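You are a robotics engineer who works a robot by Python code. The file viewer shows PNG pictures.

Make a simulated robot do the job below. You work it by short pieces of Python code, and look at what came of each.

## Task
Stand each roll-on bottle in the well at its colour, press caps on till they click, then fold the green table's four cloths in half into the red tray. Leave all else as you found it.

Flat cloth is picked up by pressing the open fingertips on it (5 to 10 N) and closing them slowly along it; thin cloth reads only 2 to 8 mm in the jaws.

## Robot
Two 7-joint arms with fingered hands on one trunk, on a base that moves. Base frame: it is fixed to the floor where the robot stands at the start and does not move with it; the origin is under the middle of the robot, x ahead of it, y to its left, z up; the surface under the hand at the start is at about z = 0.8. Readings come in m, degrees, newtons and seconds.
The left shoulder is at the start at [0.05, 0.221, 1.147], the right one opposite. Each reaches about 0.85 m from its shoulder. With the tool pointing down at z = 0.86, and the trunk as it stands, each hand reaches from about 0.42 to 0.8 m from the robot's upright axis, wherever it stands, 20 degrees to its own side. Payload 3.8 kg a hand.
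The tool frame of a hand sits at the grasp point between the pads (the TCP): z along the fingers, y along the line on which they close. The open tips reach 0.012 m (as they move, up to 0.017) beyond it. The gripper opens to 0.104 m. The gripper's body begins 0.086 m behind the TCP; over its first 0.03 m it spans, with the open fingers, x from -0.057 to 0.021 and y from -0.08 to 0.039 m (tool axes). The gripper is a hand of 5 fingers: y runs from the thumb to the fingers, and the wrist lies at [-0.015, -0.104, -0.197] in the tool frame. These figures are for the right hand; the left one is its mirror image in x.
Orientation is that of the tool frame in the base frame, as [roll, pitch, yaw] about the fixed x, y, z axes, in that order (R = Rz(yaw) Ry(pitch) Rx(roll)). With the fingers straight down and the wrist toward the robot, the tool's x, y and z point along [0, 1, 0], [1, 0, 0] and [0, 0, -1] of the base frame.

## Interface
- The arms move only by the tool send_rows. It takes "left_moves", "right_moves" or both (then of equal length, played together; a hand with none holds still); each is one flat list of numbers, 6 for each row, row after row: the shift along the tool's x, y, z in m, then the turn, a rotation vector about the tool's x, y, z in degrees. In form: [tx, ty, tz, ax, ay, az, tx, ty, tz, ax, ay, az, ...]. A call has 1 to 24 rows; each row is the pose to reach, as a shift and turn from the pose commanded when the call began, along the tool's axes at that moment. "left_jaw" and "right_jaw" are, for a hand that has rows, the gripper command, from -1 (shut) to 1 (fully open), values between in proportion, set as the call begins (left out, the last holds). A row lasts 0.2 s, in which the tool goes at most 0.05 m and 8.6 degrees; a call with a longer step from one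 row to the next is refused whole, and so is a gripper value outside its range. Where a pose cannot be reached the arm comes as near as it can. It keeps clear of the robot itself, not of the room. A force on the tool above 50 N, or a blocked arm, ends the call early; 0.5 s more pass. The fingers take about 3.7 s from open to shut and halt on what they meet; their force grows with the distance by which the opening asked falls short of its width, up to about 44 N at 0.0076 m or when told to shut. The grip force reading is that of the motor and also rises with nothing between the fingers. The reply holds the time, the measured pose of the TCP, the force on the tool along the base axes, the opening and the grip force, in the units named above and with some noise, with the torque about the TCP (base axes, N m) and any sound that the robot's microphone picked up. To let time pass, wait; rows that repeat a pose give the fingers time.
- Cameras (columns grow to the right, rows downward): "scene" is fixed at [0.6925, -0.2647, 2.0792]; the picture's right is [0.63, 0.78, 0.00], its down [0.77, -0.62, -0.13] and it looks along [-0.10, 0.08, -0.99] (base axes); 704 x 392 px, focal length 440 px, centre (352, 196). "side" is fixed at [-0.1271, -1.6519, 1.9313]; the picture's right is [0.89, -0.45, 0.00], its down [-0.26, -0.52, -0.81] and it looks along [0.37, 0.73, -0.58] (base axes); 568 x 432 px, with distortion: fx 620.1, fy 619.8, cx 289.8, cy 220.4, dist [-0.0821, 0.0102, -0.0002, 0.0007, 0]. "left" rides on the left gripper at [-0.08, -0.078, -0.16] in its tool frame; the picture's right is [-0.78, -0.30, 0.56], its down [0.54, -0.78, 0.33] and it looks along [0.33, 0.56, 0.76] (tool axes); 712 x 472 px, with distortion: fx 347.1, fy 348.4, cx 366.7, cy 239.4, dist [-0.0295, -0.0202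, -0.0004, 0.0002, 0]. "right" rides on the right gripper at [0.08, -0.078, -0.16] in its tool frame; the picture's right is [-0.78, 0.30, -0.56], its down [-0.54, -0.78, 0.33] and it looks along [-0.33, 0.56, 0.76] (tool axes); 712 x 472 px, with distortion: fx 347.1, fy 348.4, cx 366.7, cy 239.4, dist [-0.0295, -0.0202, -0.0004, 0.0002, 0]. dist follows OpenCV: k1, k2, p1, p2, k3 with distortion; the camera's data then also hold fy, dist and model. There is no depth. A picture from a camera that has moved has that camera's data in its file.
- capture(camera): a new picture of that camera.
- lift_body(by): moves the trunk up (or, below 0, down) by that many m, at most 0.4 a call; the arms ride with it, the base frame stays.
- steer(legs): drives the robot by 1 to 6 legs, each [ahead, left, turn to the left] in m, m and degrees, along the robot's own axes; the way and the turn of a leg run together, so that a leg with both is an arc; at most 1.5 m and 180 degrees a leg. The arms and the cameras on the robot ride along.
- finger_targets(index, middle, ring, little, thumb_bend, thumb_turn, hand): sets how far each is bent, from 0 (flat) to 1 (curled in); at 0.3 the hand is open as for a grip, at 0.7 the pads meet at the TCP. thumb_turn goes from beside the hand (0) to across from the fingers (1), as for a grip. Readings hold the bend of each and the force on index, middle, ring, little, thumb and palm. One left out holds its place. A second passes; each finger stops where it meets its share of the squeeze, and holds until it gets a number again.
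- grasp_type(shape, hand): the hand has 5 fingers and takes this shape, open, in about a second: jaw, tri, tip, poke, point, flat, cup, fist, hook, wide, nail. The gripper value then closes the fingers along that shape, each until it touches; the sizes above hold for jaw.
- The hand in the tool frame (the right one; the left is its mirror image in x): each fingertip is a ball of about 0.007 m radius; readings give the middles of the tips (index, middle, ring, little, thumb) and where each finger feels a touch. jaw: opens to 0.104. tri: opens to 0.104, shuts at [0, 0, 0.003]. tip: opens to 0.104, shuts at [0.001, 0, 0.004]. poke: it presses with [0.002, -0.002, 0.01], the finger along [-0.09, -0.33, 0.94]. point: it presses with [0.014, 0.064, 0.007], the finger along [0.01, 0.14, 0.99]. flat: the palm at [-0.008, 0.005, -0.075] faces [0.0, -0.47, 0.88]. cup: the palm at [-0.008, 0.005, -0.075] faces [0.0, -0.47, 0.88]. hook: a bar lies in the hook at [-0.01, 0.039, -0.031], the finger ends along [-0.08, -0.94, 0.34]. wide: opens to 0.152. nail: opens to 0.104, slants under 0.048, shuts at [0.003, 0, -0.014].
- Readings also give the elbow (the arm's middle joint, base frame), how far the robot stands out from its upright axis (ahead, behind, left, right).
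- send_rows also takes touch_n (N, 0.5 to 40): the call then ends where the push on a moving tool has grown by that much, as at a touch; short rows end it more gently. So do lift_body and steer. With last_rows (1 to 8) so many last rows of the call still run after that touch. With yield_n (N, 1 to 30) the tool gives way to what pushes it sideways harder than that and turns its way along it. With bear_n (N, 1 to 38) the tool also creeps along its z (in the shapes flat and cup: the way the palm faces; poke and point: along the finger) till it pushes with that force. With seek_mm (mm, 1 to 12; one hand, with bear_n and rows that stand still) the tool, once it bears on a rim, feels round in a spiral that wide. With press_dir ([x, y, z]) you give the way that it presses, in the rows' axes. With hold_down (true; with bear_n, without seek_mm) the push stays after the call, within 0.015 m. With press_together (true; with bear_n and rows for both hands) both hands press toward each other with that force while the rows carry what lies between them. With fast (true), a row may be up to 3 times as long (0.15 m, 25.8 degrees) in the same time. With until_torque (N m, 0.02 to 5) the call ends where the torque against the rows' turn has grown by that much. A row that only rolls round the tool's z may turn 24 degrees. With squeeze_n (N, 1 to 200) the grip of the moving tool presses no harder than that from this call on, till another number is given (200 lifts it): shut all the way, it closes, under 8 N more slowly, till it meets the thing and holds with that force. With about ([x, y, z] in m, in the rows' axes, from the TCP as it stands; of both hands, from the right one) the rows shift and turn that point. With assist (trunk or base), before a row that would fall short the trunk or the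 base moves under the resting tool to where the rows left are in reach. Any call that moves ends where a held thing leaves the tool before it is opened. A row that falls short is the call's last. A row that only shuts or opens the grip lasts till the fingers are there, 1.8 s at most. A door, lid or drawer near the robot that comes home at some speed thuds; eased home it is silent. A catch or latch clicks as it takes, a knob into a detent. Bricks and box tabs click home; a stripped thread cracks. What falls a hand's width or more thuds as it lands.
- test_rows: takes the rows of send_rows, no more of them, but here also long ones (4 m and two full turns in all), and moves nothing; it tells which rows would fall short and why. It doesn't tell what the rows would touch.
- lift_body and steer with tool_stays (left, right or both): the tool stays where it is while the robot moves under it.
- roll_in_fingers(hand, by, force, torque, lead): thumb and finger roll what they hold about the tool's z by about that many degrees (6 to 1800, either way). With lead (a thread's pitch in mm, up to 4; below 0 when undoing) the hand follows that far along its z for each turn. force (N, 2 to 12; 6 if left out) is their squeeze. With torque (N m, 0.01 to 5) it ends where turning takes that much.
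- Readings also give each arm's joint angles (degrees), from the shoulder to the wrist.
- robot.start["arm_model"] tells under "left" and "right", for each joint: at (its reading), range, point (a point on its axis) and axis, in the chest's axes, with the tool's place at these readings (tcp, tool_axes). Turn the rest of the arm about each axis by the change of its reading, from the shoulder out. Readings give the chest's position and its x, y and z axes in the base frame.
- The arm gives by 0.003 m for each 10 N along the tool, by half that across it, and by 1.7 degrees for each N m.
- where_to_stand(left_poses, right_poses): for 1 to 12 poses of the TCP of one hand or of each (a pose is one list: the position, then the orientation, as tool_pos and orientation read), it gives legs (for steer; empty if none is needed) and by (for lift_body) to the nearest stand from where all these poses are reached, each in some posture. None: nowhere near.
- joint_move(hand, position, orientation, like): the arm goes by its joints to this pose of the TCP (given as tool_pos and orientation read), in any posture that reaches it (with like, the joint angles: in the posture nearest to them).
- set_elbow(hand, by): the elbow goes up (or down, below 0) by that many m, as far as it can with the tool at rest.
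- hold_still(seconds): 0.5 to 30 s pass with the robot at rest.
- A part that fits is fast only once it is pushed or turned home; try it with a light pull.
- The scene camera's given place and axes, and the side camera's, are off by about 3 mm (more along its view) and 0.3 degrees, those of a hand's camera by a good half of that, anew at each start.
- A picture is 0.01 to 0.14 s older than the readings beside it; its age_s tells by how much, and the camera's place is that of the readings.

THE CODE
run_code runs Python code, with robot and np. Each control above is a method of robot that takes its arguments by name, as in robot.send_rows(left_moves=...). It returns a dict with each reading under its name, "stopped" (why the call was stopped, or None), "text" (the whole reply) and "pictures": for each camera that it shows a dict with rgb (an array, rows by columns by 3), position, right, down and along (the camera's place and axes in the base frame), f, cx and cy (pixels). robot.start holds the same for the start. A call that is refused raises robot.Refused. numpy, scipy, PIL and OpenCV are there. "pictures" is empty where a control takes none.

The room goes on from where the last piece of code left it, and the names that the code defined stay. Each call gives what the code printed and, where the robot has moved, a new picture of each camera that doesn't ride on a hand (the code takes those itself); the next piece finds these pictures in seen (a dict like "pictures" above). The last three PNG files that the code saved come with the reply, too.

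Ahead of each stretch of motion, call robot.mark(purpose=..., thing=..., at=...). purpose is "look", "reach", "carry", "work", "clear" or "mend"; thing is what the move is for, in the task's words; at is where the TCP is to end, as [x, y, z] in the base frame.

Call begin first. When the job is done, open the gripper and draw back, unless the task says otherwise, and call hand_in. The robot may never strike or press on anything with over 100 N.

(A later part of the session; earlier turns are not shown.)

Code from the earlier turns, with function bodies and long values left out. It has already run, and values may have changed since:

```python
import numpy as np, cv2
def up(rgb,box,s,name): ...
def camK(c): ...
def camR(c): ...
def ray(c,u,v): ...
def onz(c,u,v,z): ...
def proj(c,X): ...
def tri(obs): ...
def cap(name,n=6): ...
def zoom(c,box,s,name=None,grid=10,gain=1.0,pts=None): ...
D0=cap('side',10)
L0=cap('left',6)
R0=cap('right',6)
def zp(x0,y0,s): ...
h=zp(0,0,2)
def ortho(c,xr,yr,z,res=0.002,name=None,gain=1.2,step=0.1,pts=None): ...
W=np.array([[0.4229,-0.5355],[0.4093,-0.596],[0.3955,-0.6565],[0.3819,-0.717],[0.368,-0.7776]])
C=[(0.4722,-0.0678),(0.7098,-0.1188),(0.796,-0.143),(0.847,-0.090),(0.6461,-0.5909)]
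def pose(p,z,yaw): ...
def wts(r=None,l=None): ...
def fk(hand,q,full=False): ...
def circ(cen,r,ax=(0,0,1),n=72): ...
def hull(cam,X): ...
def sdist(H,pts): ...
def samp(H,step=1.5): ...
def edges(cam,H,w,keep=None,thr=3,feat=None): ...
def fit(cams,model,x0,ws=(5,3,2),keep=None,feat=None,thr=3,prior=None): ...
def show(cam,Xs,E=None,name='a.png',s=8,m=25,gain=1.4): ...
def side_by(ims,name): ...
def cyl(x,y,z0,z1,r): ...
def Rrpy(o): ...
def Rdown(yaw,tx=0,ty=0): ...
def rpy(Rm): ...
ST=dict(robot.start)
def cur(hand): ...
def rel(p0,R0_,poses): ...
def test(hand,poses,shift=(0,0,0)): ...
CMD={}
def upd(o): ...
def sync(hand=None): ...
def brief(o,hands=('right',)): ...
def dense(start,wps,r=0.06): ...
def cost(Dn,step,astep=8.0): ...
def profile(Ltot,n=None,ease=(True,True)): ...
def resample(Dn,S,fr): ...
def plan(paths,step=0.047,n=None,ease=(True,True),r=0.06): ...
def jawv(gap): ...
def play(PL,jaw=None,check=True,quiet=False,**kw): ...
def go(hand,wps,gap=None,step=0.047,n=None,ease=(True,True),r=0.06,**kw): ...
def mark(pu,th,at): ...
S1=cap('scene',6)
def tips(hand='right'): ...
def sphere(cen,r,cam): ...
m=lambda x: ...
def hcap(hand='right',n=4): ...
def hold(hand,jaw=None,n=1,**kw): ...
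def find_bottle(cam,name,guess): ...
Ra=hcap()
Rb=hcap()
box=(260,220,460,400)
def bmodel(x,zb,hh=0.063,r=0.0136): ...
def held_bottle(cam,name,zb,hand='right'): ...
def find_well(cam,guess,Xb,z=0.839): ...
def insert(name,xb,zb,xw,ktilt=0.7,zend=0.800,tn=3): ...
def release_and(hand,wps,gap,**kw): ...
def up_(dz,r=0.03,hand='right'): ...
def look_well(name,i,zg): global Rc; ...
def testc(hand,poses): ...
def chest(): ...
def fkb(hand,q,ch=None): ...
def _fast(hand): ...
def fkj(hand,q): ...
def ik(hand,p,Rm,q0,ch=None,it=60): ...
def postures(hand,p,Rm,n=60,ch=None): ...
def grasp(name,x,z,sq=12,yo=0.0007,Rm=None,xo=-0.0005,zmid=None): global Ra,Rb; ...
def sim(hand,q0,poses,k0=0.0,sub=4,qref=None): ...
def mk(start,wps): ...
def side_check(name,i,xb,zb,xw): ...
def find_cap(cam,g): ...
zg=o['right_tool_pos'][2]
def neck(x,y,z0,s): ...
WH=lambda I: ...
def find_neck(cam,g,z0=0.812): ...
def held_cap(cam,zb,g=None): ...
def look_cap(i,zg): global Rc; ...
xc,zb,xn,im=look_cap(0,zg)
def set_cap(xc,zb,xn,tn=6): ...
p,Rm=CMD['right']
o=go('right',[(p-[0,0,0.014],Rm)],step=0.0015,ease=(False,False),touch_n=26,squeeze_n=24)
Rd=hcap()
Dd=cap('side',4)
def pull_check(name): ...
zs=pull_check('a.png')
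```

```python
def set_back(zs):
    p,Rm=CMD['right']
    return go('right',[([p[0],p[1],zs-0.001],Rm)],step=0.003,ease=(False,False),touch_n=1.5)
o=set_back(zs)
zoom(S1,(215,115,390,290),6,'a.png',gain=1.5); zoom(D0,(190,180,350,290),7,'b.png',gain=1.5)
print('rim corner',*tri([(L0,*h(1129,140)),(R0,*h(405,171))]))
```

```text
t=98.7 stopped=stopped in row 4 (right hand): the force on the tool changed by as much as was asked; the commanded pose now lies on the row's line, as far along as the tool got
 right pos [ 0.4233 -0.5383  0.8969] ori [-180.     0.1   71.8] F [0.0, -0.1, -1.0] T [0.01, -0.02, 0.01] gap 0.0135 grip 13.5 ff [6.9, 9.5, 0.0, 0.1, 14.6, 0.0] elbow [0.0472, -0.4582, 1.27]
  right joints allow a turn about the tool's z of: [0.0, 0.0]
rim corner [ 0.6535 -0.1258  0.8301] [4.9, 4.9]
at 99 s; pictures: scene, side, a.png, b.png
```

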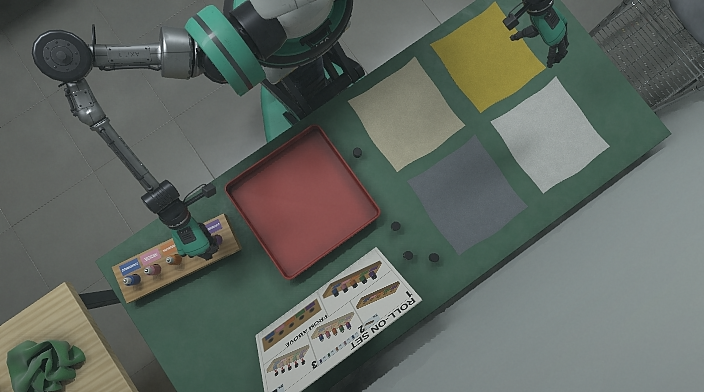

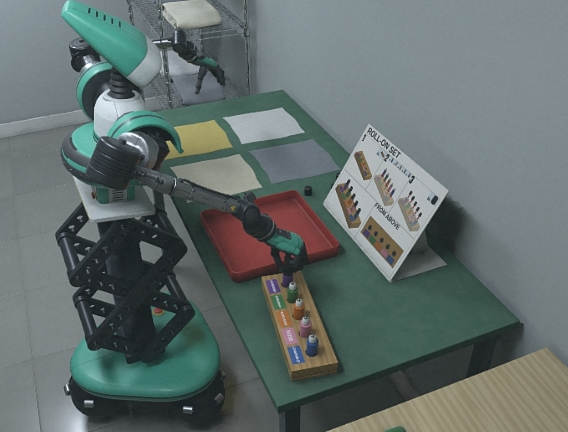

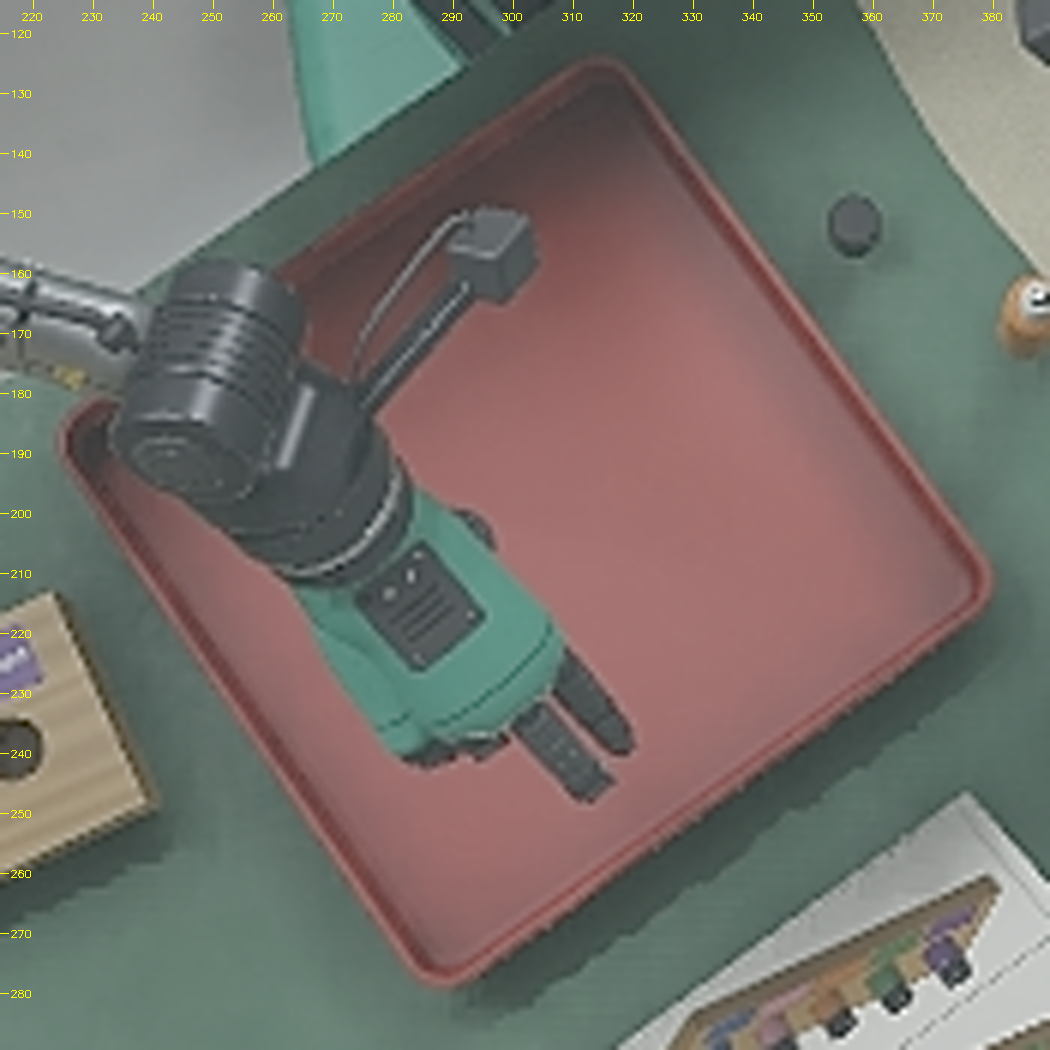

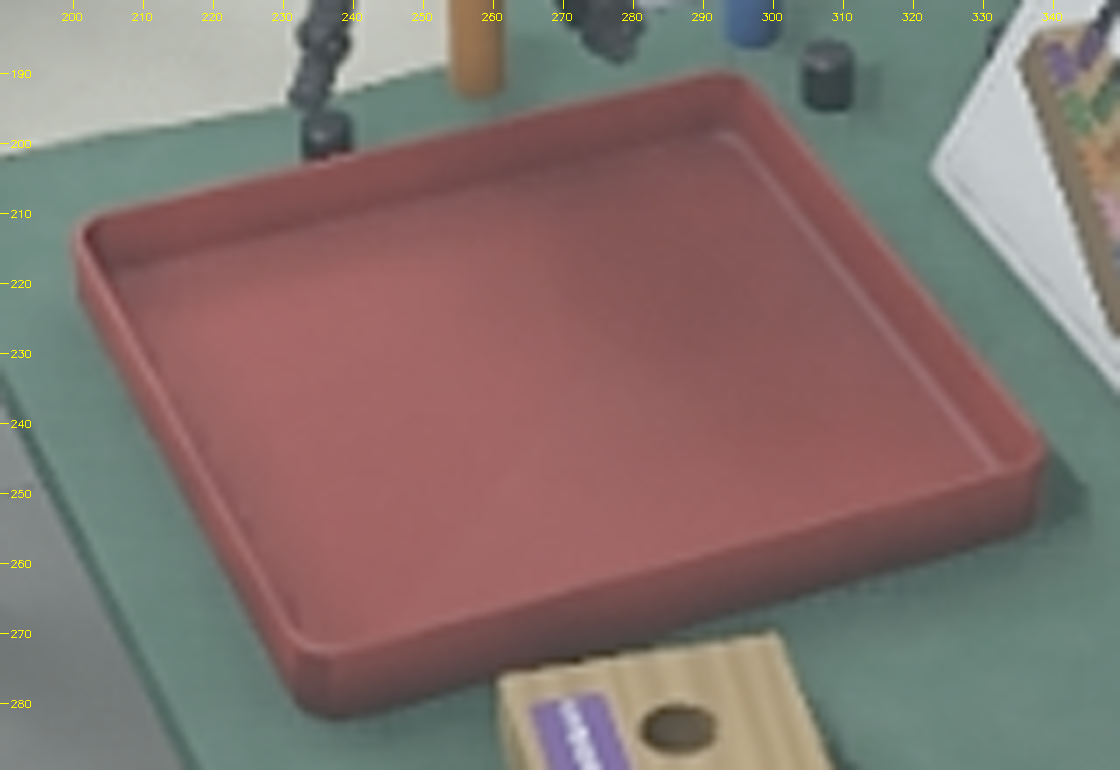

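```python
TR=np.array([onz(S1,u,v,0.835) for u,v in [(314.5,124),(380,210.5),(288,279),(224,188)]]);print(TR)
g=np.array([0.709,-0.119]);Rm=Rdown(80)
wps=[up_(0.05,0.03),([0.60,-0.40,0.95],Rdown(78),0.15),([0.66,-0.15,0.935],Rm,0.05),([*g,0.90],Rm,0.02),([*g,0.875],Rm)]
print(testc('right',wps+[([*g,0.82],Rm)]))
mark('reach','cap',[*g,0.875])
o=release_and('right',wps,0.046,step=0.0495);print(o['right_joint angles'])
Re=hcap();x,E,r=find_cap(Re,g);print(x,r,o['right_tool_pos'],CMD['right'][0])
show(Re,[cyl(*x,.8,.826,.0123)],E[0],'b.png',s=5,m=50)
zoom(Re,(0,0,712,472),2,'c.png',grid=50,gain=1.3)
```

```text
[[ 0.3321 -0.1142  0.835 ]
 [ 0.6478 -0.1264  0.835 ]
 [ 0.6349 -0.4473  0.835 ]
 [ 0.3176 -0.4325  0.835 ]]
every row is in reach
t=103.3 stopped=None
 right pos [ 0.7083 -0.1175  0.8764] ori [179.9  -0.2  80.2] F [0.1, -0.1, -0.1] T [0.02, 0.01, 0.02] gap 0.0465 grip 0.1 ff [0.0, 0.0, 0.0, 0.0, 0.1, 0.0] elbow [0.3889, -0.358, 1.009]
  right joints allow a turn about the tool's z of: [110.0, -140.0]
[62.1, 32.7, -57.3, 98.3, 28.8, -85.7, 60.4]
[ 0.7074 -0.118 ] 0.26765893652408174 [0.7083, -0.1175, 0.8764] [ 0.709 -0.119  0.875]
at 103 s; pictures: scene, side, b.png, c.png
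```

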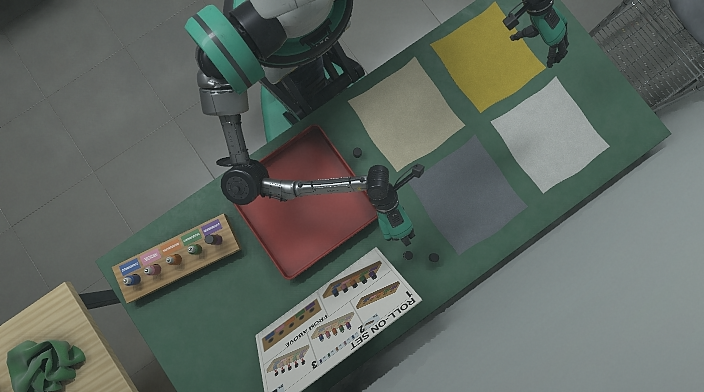

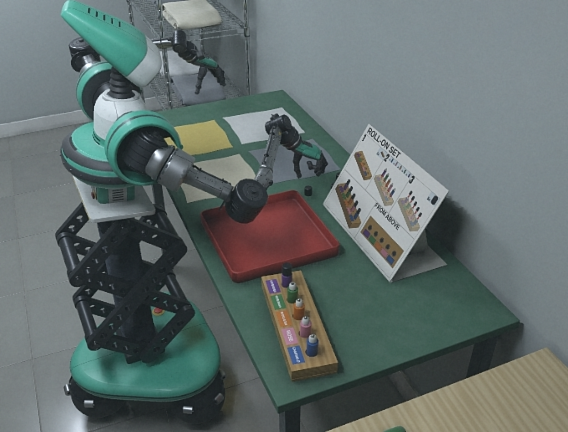

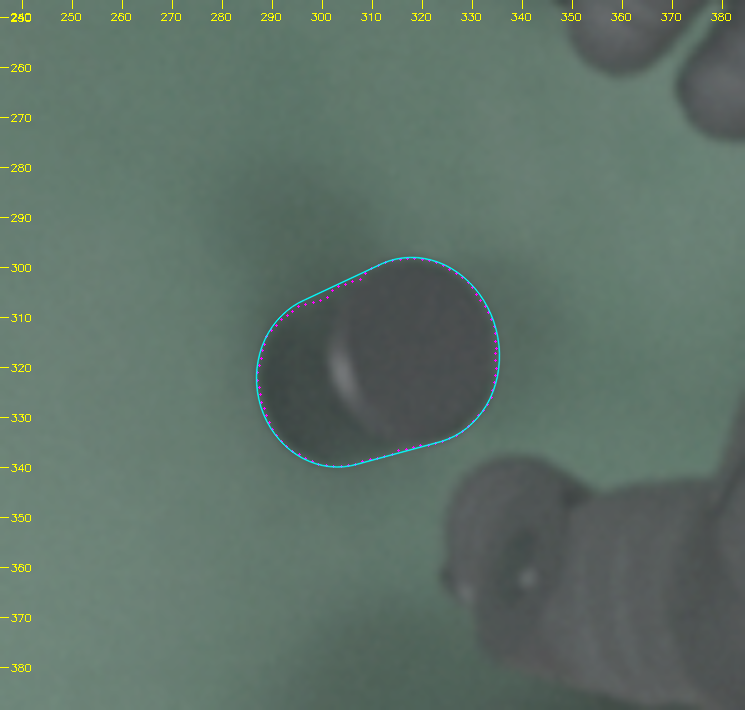

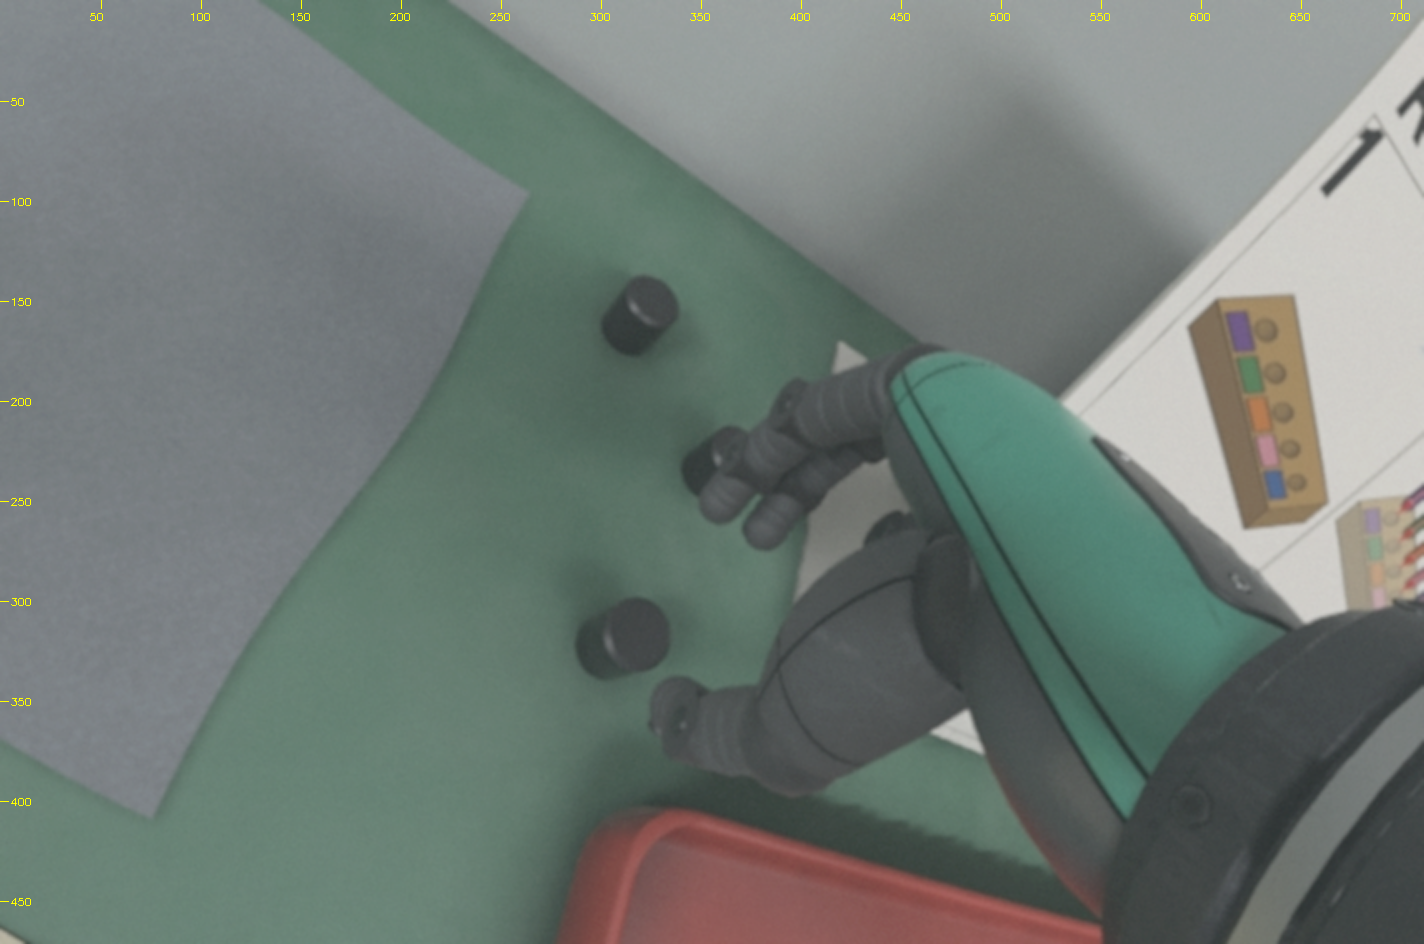

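```python
Rcard=Re
print('plate corner',onz(Re,*h(838,340),0.803),'cap3',find_cap(Re,C[3])[0],'cap2',onz(Re,*h(735,450),0.826))
o=grasp('cap',x,0.8195,sq=14,yo=0.0); zg=o['right_tool_pos'][2]
side_by([zoom(Ra,box,4,gain=1.8),zoom(Rb,box,4,gain=1.8)],'a.png')
assert 0.011<o['right_finger_gap']<0.026
w=W[1]+[-0.002,0];Rm=Rdown(70)
mark('carry','cap',[*w,0.90])
o=go('right',[up_(0.06,0.04),([0.64,-0.16,0.94],Rdown(80),0.06),([0.57,-0.45,0.96],Rdown(76),0.15),([*w,0.962],Rm,0.012),([*w,0.95],Rm)],step=0.0495);print(o['right_joint angles'])
xc,zb,xn,im=look_cap(1,zg); Dc=cap('side',6); pc=proj(Dc,cur('right')[0])[0].astype(int)
side_by([im,zoom(Dc,(pc[0]-28,pc[1]-20,pc[0]+32,pc[1]+50),10,gain=1.5)],'b.png')
```

```text
plate corner [ 0.9049 -0.2043  0.803 ] cap3 [ 0.8402 -0.0907] cap2 [ 0.7914 -0.141   0.826 ]
t=106.3 stopped=None
 right pos [ 0.7067 -0.1175  0.8195] ori [179.8  -0.2  80.2] F [0.1, -0.2, -0.1] T [0.01, 0.0, 0.0] gap 0.0187 grip 11.7 ff [5.3, 5.3, 0.0, 0.0, 9.9, 0.0] elbow [0.377, -0.355, 0.9889]
  right joints allow a turn about the tool's z of: [110.0, -130.0]
t=110.5 stopped=None
 right pos [ 0.4071 -0.5948  0.9491] ori [-180.    -0.1   70.3] F [0.0, -0.2, -0.3] T [0.03, -0.02, 0.02] gap 0.0168 grip 14.6 ff [6.6, 6.9, 0.0, 0.0, 12.7, 0.0] elbow [0.0219, -0.4479, 1.262]
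  right joints allow a turn about the tool's z of: [10.0, -130.0]
[62.4, 135.1, -76.8, 116.5, 106.4, -30.9, 1.3]
cap [ 0.4059 -0.5955] [-0.0012 -0.0007] 0.26983007656558433 49
neck [ 0.4078 -0.5948] [-0.0015  0.0012] 0.17332177146320327 60 offset [0.0018 0.0007]
at 111 s; pictures: scene, side, a.png, b.png
```

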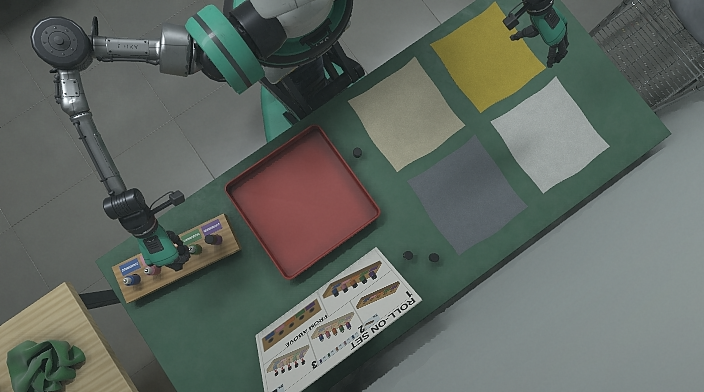

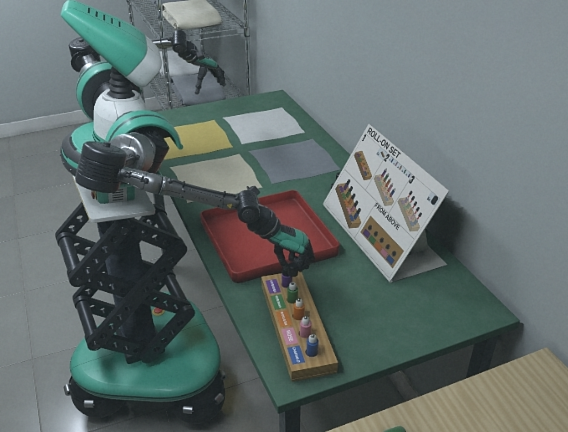

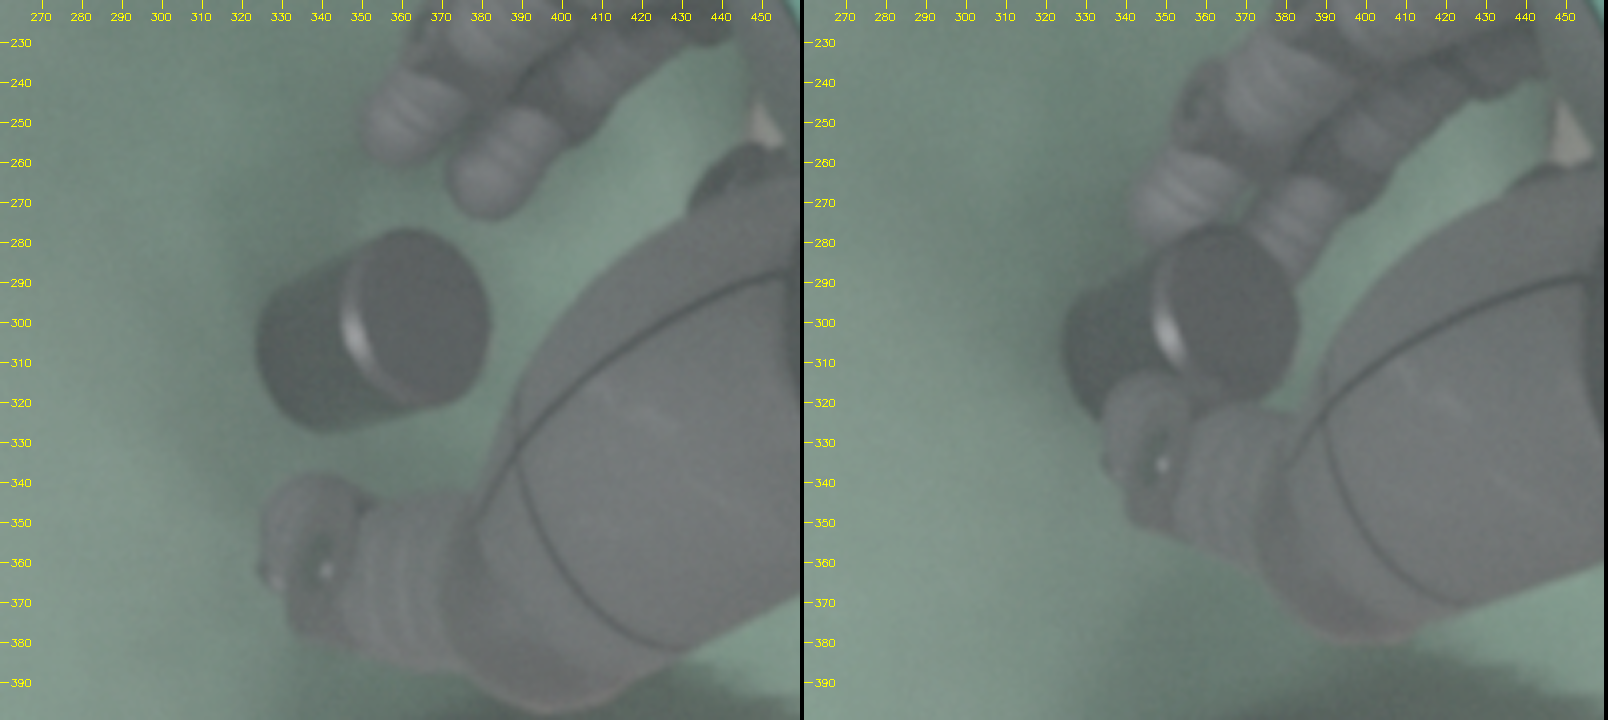

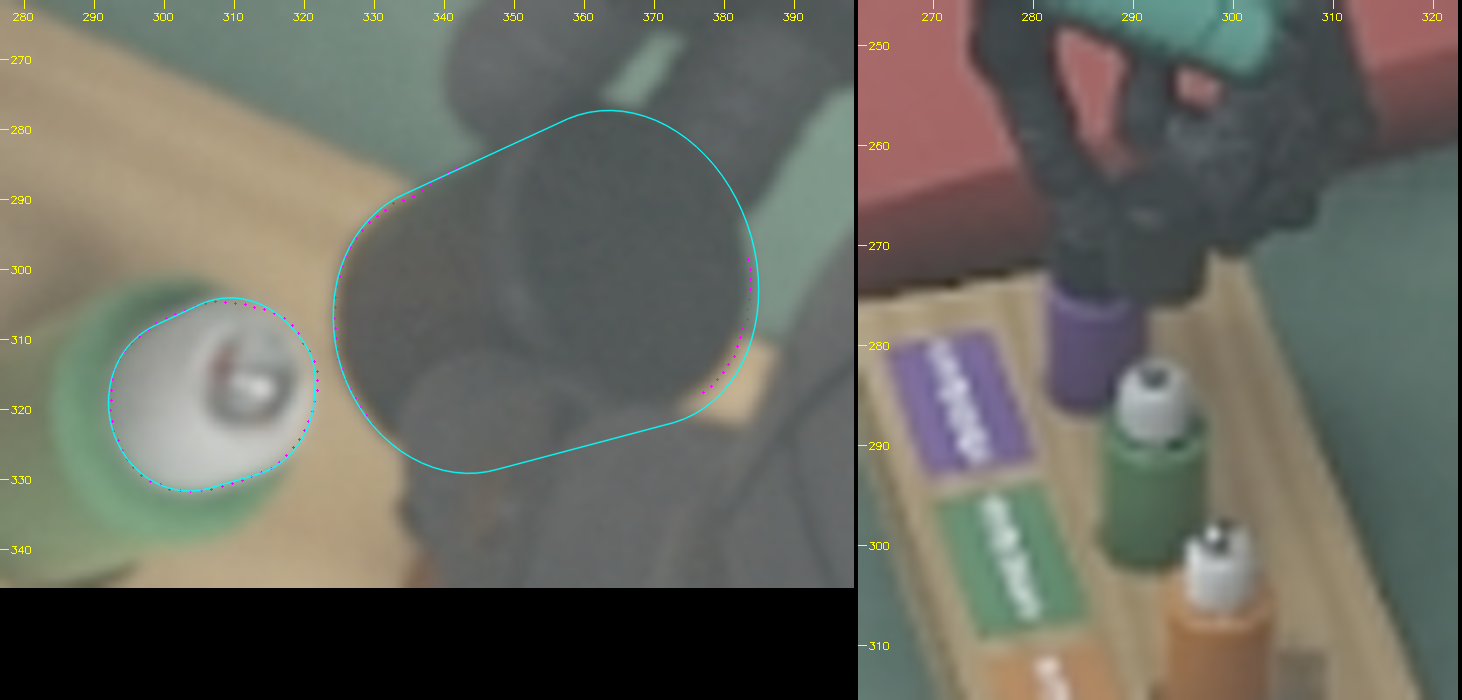

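```python
def press_cap(d=0.014,tn=26):
    p,Rm=CMD['right']
    o=go('right',[(p-[0,0,d],Rm)],step=0.002,ease=(False,False),touch_n=tn,squeeze_n=24)
    return o
o=set_cap(xc,zb,xn)
assert o['right_tool_pos'][2]-(zg-0.8)<0.883
o=press_cap()
if 'snap' in o['text'] or 'click' in o['text']:
    zs=pull_check('a.png')
```

```text
t=114.1 stopped=stopped in row 10 (right hand): the force on the tool changed by as much as was asked; the commanded pose now lies on the row's line, as far along as the tool got
 right pos [ 0.4099 -0.5937  0.8996] ori [-180.    -0.1   70.3] F [0.0, 0.0, 1.5] T [0.02, -0.04, 0.02] gap 0.0175 grip 14.0 ff [7.3, 7.1, 0.0, 0.0, 13.8, 0.1] elbow [0.041, -0.4609, 1.2569]
  right joints allow a turn about the tool's z of: [0.0, 0.0]
cap bottom z 0.8801
t=116.0 stopped=None
 right pos [ 0.41   -0.5937  0.8949] ori [179.5   0.1  70.3] F [-2.6, 2.3, 19.7] T [0.02, 0.03, 0.0] gap 0.0170 grip 24.1 ff [11.2, 14.7, 0.1, 0.0, 26.7, 0.0] elbow [0.0449, -0.463, 1.2561]
  right joints allow a turn about the tool's z of: [0.0, 0.0] | heard: snap
t=117.1 stopped=None
 right pos [ 0.4092 -0.5939  0.9023] ori [179.9   0.   70.3] F [0.2, -0.3, -1.2] T [0.01, -0.03, 0.02] gap 0.0170 grip 10.0 ff [5.0, 6.6, 0.0, 0.0, 9.2, 0.0] elbow [0.0399, -0.46, 1.258]
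  right joints allow a turn about the tool's z of: [0.0, 0.0]
at 117 s; pictures: scene, side, a.png
```

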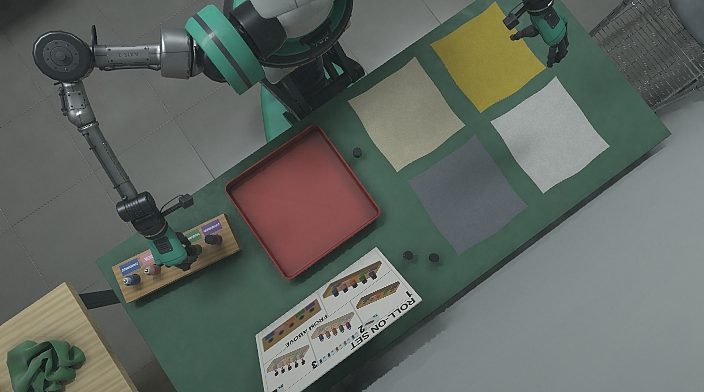

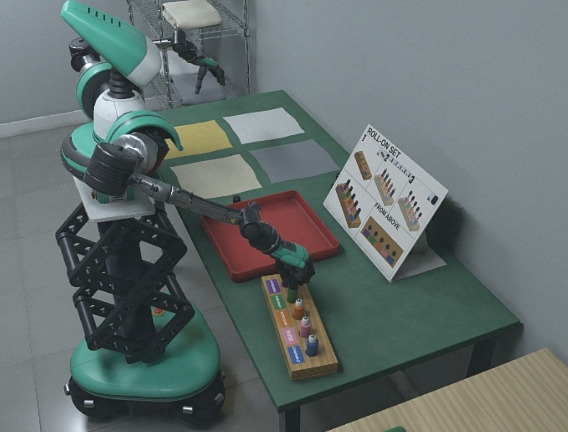

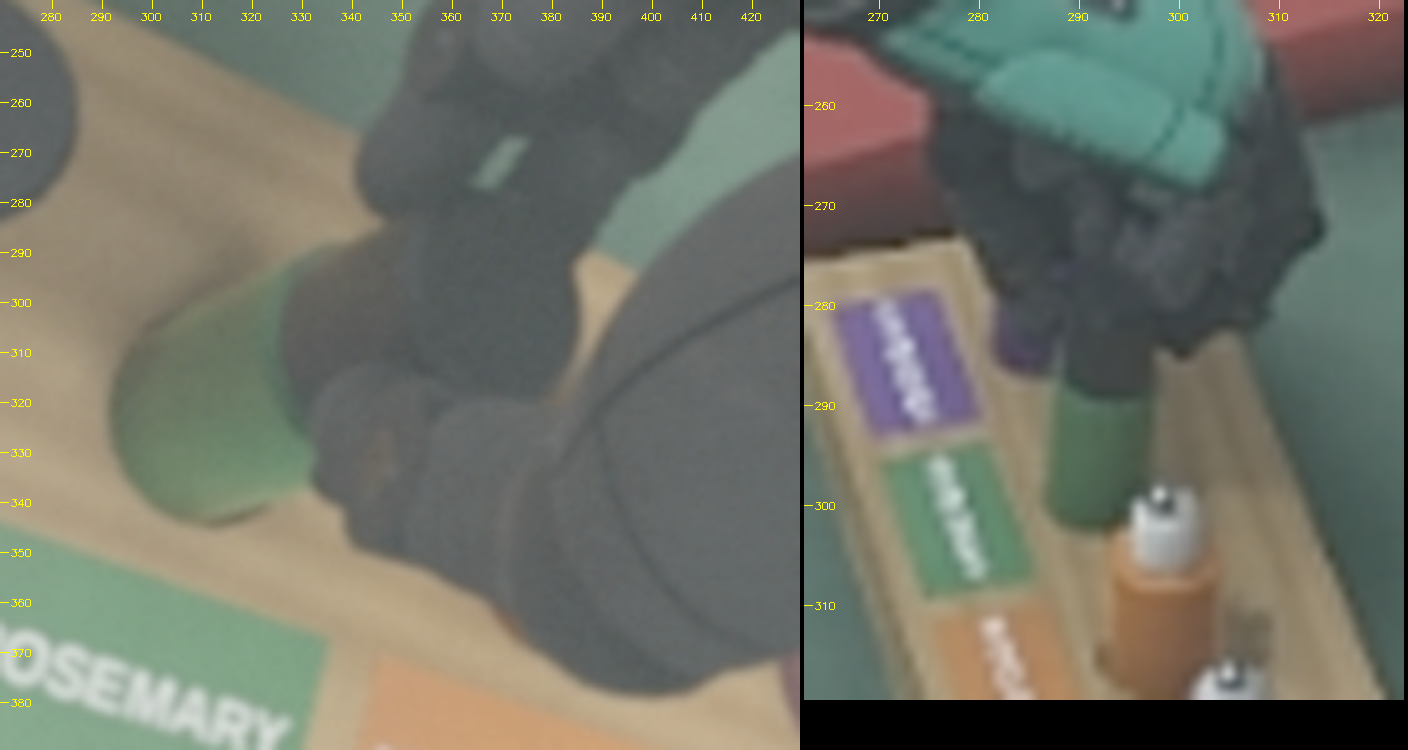

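```python
o=set_back(zs)
g=np.array([0.843,-0.090]);Rm=Rdown(95)
wps=[up_(0.055,0.03),([0.59,-0.40,0.955],Rdown(80),0.15),([0.67,-0.09,0.93],Rm,0.1),([*g,0.895],Rm,0.02),([*g,0.872],Rm)]
print(testc('right',wps+[([*g,0.82],Rm)]))
mark('reach','cap',[*g,0.872])
o=release_and('right',wps,0.046,step=0.0495);print(o['right_joint angles'])
Re=hcap();x,E,r=find_cap(Re,g);print(x,r,o['right_tool_pos'],CMD['right'][0])
show(Re,[cyl(*x,.8,.826,.0123)],E[0],'b.png',s=5,m=50)
zoom(Re,(0,0,712,472),2,'c.png',grid=50,gain=1.3)
```

```text
t=118.4 stopped=stopped in row 4 (right hand): the force on the tool changed by as much as was asked; the commanded pose now lies on the row's line, as far along as the tool got
 right pos [ 0.4096 -0.5943  0.8973] ori [180.   -0.1  70.3] F [-0.1, -0.1, -0.3] T [0.01, -0.02, 0.01] gap 0.0180 grip 10.1 ff [4.5, 6.9, 0.0, 0.0, 9.2, 0.1] elbow [0.0418, -0.4621, 1.2569]
  right joints allow a turn about the tool's z of: [0.0, 0.0]
every row is in reach
t=124.1 stopped=None
 right pos [ 0.8444 -0.0909  0.8734] ori [179.9  -0.1  94.7] F [-0.1, -0.2, -0.4] T [0.04, -0.06, 0.03] gap 0.0460 grip 0.1 ff [0.0, 0.0, 0.0, 0.2, 0.1, 0.0] elbow [0.4439, -0.2559, 1.0491]
  right joints allow a turn about the tool's z of: [40.0, -40.0]
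[74.9, 11.6, -54.4, 50.8, 36.7, -63.5, 27.9]
[ 0.8457 -0.0919] 0.18333034118289723 [0.8444, -0.0909, 0.8734] [ 0.843 -0.09   0.872]
at 124 s; pictures: scene, side, b.png, c.png
```

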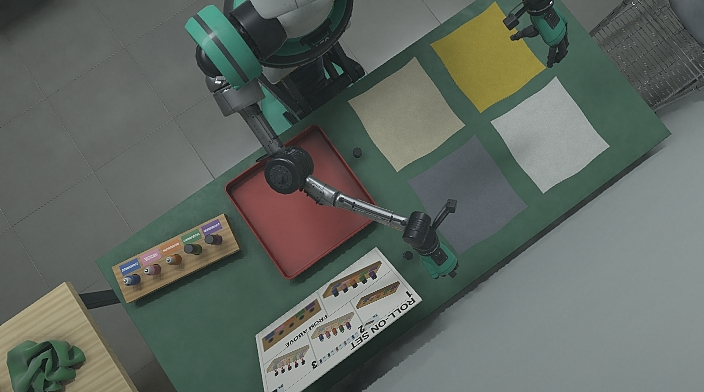

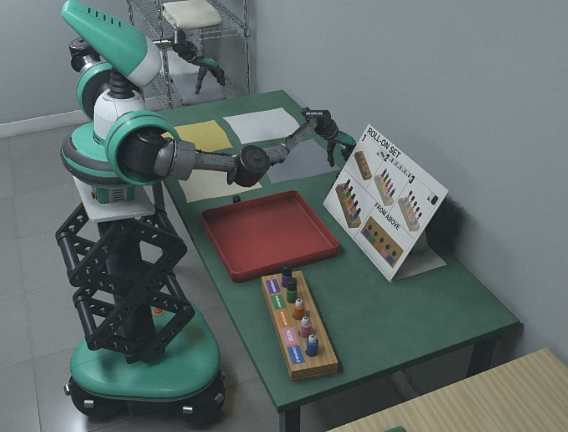

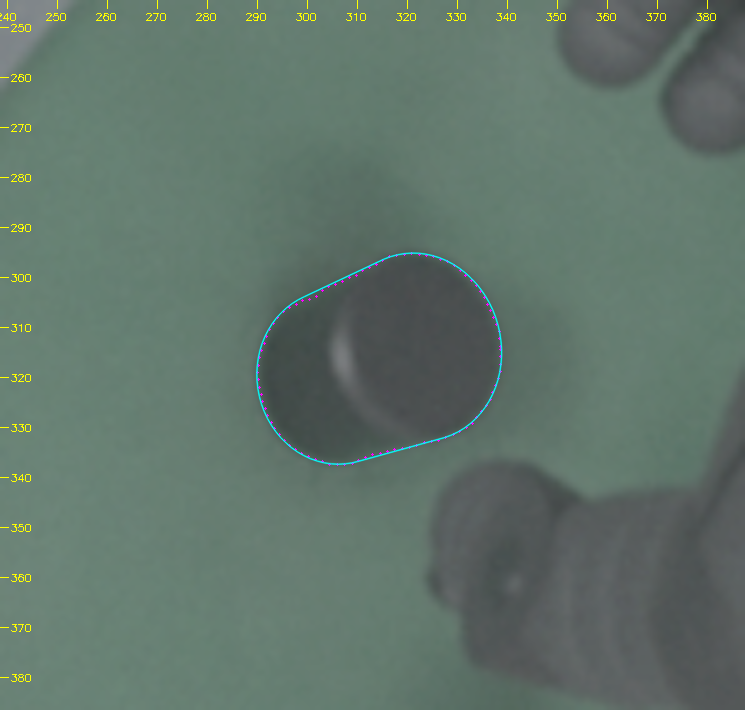

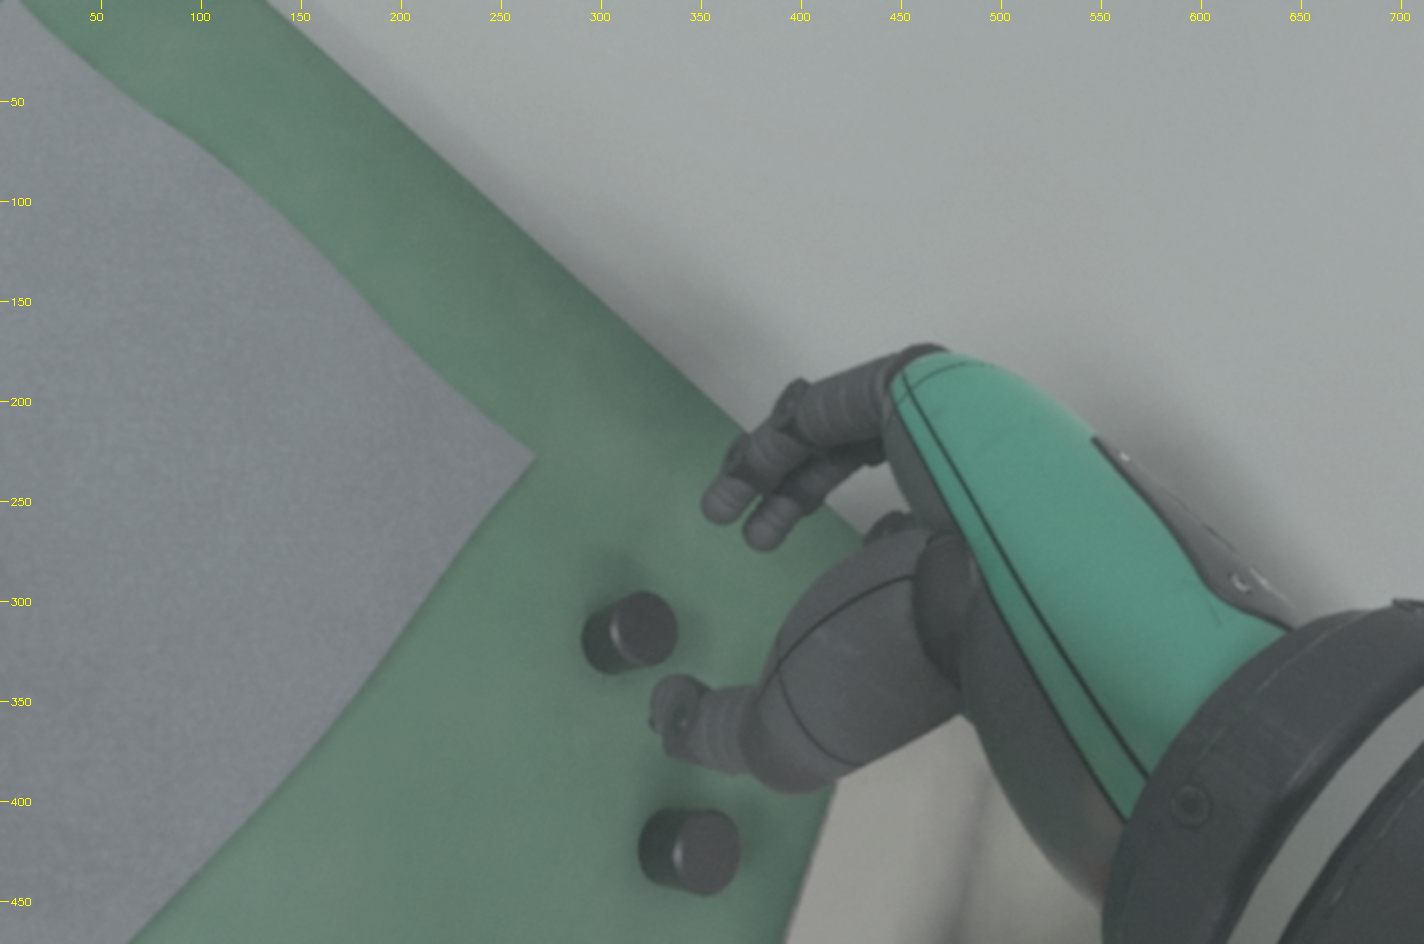

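```python
c2=find_cap(Re,C[2])[0];print('cap2',c2,'plate edge',onz(Re,*h(835,785),0.803),onz(Re,*h(785,940),0.803))
o=grasp('cap',x,0.8195,sq=14,yo=0.0); zg=o['right_tool_pos'][2]
side_by([zoom(Ra,box,4,gain=1.8),zoom(Rb,box,4,gain=1.8)],'a.png')
assert 0.011<o['right_finger_gap']<0.026
w=W[2]+[-0.002,0];Rm=Rdown(70)
mark('carry','cap',[*w,0.90])
o=go('right',[up_(0.06,0.04),([0.66,-0.09,0.93],Rdown(92),0.1),([0.58,-0.46,0.96],Rdown(78),0.15),([*w,0.962],Rm,0.012),([*w,0.95],Rm)],step=0.0495);print(o['right_joint angles'])
xc,zb,xn,im=look_cap(2,zg); Dc=cap('side',6); pc=proj(Dc,cur('right')[0])[0].astype(int)
side_by([im,zoom(Dc,(pc[0]-28,pc[1]-20,pc[0]+32,pc[1]+50),10,gain=1.5)],'b.png')
```

```text
cap2 [ 0.7961 -0.1441] plate edge [ 0.845  -0.2025  0.803 ] [ 0.7869 -0.2002  0.803 ]
t=127.2 stopped=None
 right pos [ 0.8462 -0.0924  0.8198] ori [179.9  -0.1  94.7] F [-0.1, -0.1, -0.4] T [0.02, -0.04, 0.0] gap 0.0208 grip 10.4 ff [3.8, 4.0, 0.0, 0.0, 8.2, 0.0] elbow [0.4401, -0.244, 1.0329]
  right joints allow a turn about the tool's z of: [40.0, -30.0]
t=131.7 stopped=None
 right pos [ 0.393  -0.6572  0.9496] ori [-179.9   -0.2   70.1] F [-0.1, -0.2, -0.4] T [0.02, -0.05, 0.02] gap 0.0198 grip 14.5 ff [5.4, 7.0, 0.0, 0.0, 12.8, 0.0] elbow [0.0279, -0.4598, 1.2431]
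  right joints allow a turn about the tool's z of: [20.0, -110.0]
[66.1, 131.1, -80.0, 103.2, 116.8, -35.3, -14.8]
cap [ 0.3929 -0.657 ] [-0.0001  0.0002] 0.1862016280703659 49
neck [ 0.3936 -0.6567] [-0.0019 -0.0002] 0.15875035038985663 60 offset [0.0007 0.0003]
at 132 s; pictures: scene, side, a.png, b.png
```

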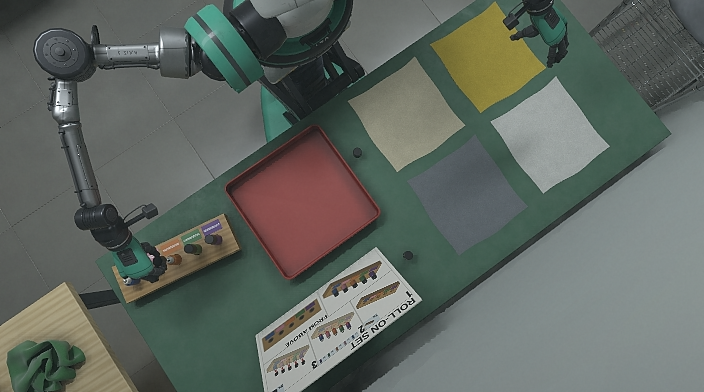

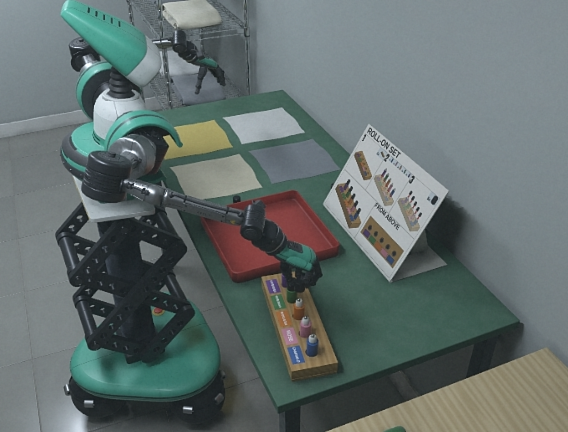

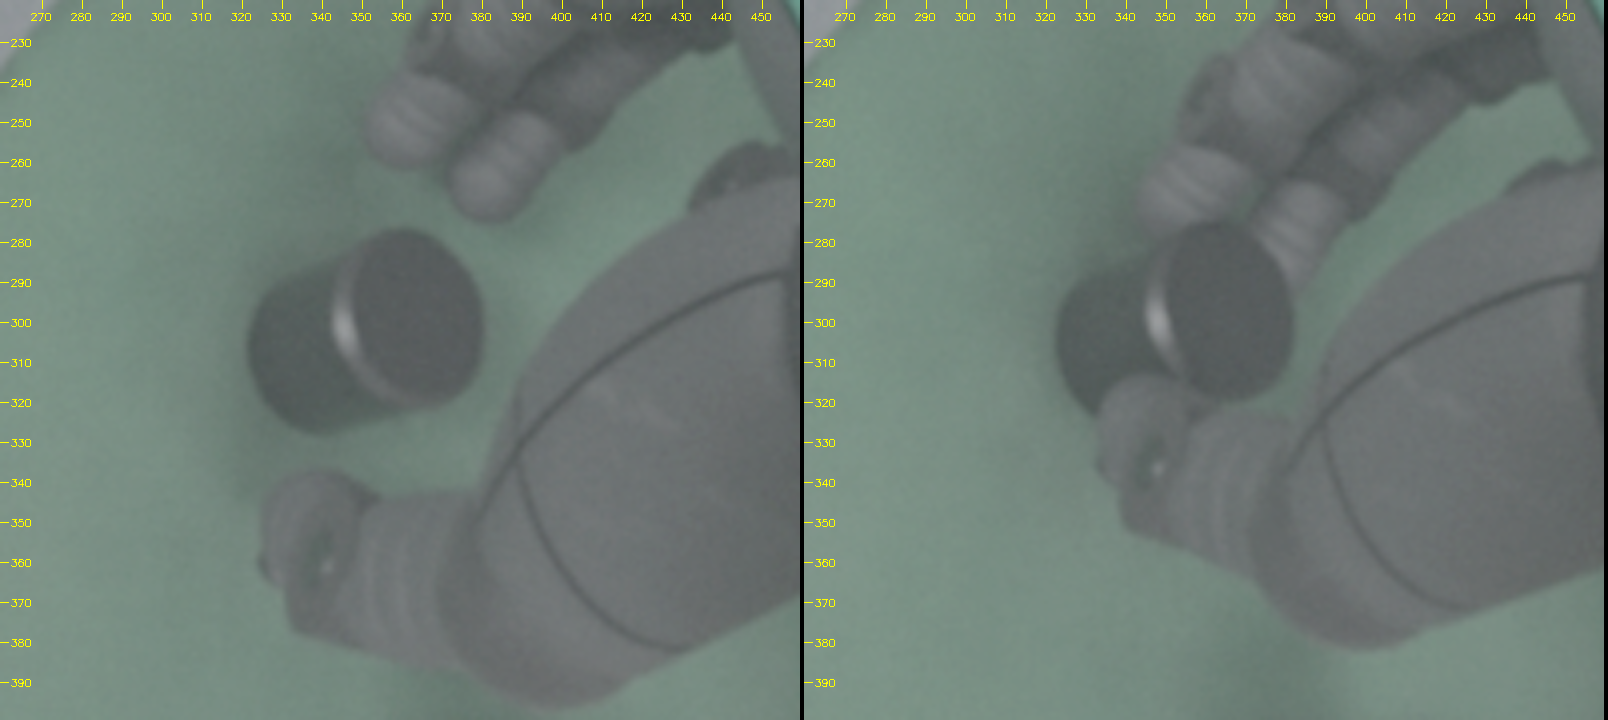

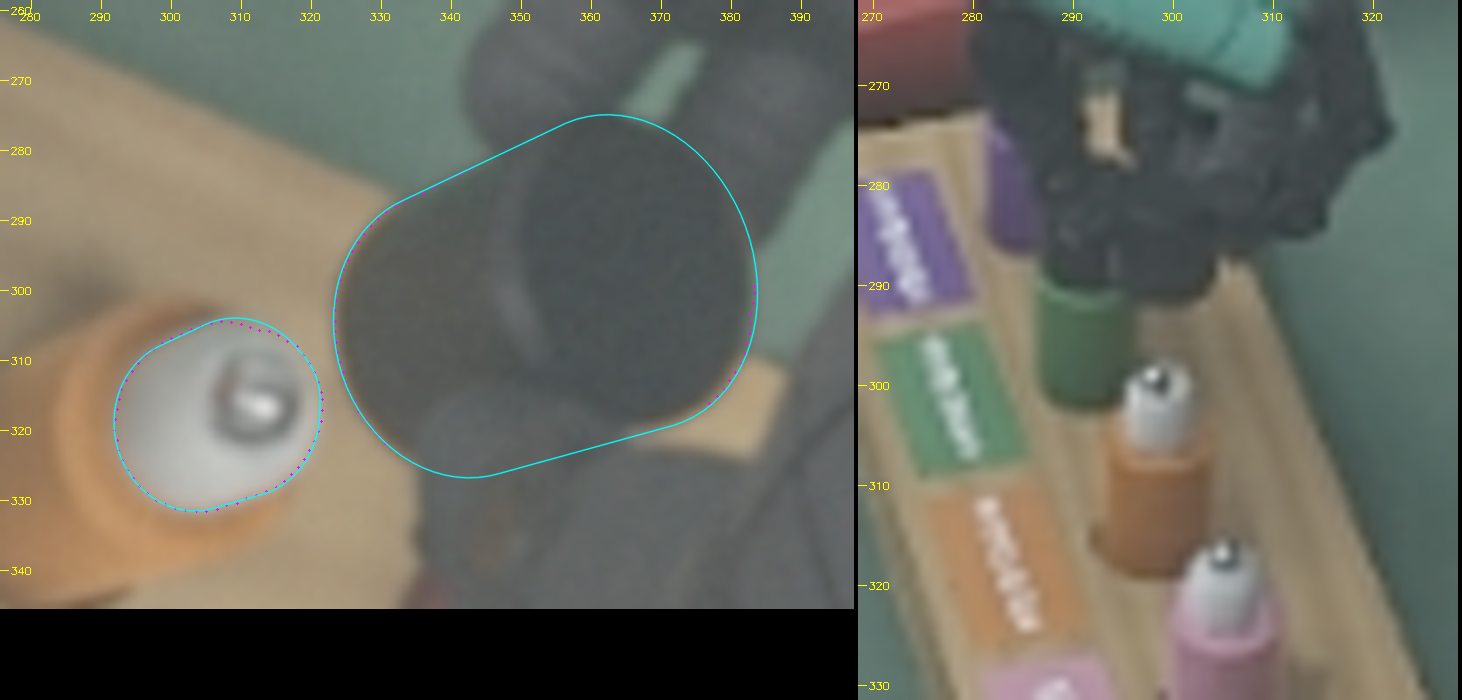

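```python
o=set_cap(xc,zb,xn)
assert o['right_tool_pos'][2]-(zg-0.8)<0.883
o=press_cap()
assert 'snap' in o['text']
zs=pull_check('a.png')
g=np.array([0.471,-0.068])
for yw in (65,75,85):
    Rm=Rdown(yw)
    wps=[up_(0.055,0.03),([0.59,-0.44,0.96],Rdown(75),0.15),([0.58,-0.14,0.92],Rm,0.1),([*g,0.885],Rm,0.015),([*g,0.865],Rm)]
    print(yw,testc('right',plan({'right':wps},step=0.0495)['right']+[([*g,0.82],Rm)]))
```

```text
t=135.3 stopped=stopped in row 11 (right hand): the force on the tool changed by as much as was asked; the commanded pose now lies on the row's line, as far along as the tool got
 right pos [ 0.3941 -0.6565  0.8981] ori [179.9  -0.1  70.1] F [-0.4, 0.2, 1.5] T [0.01, -0.02, 0.02] gap 0.0200 grip 13.9 ff [5.8, 6.6, 0.0, 0.1, 13.1, 0.1] elbow [0.039, -0.471, 1.2301]
  right joints allow a turn about the tool's z of: [10.0, -150.0]
cap bottom z 0.8783000000000001
t=137.3 stopped=None
 right pos [ 0.3942 -0.6565  0.8953] ori [179.1   0.1  69.9] F [-1.1, 0.7, 20.9] T [0.01, -0.03, 0.02] gap 0.0175 grip 23.9 ff [11.3, 14.1, 0.1, 0.0, 25.8, 0.0] elbow [0.04, -0.4719, 1.2279]
  right joints allow a turn about the tool's z of: [0.0, -150.0]
Traceback (most recent call last):
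  File "code45", line 5, in <module>
    assert 'snap' in o['text']
           ^^^^^^^^^^^^^^^^^^^
AssertionError
at 137 s; pictures: scene, side
```

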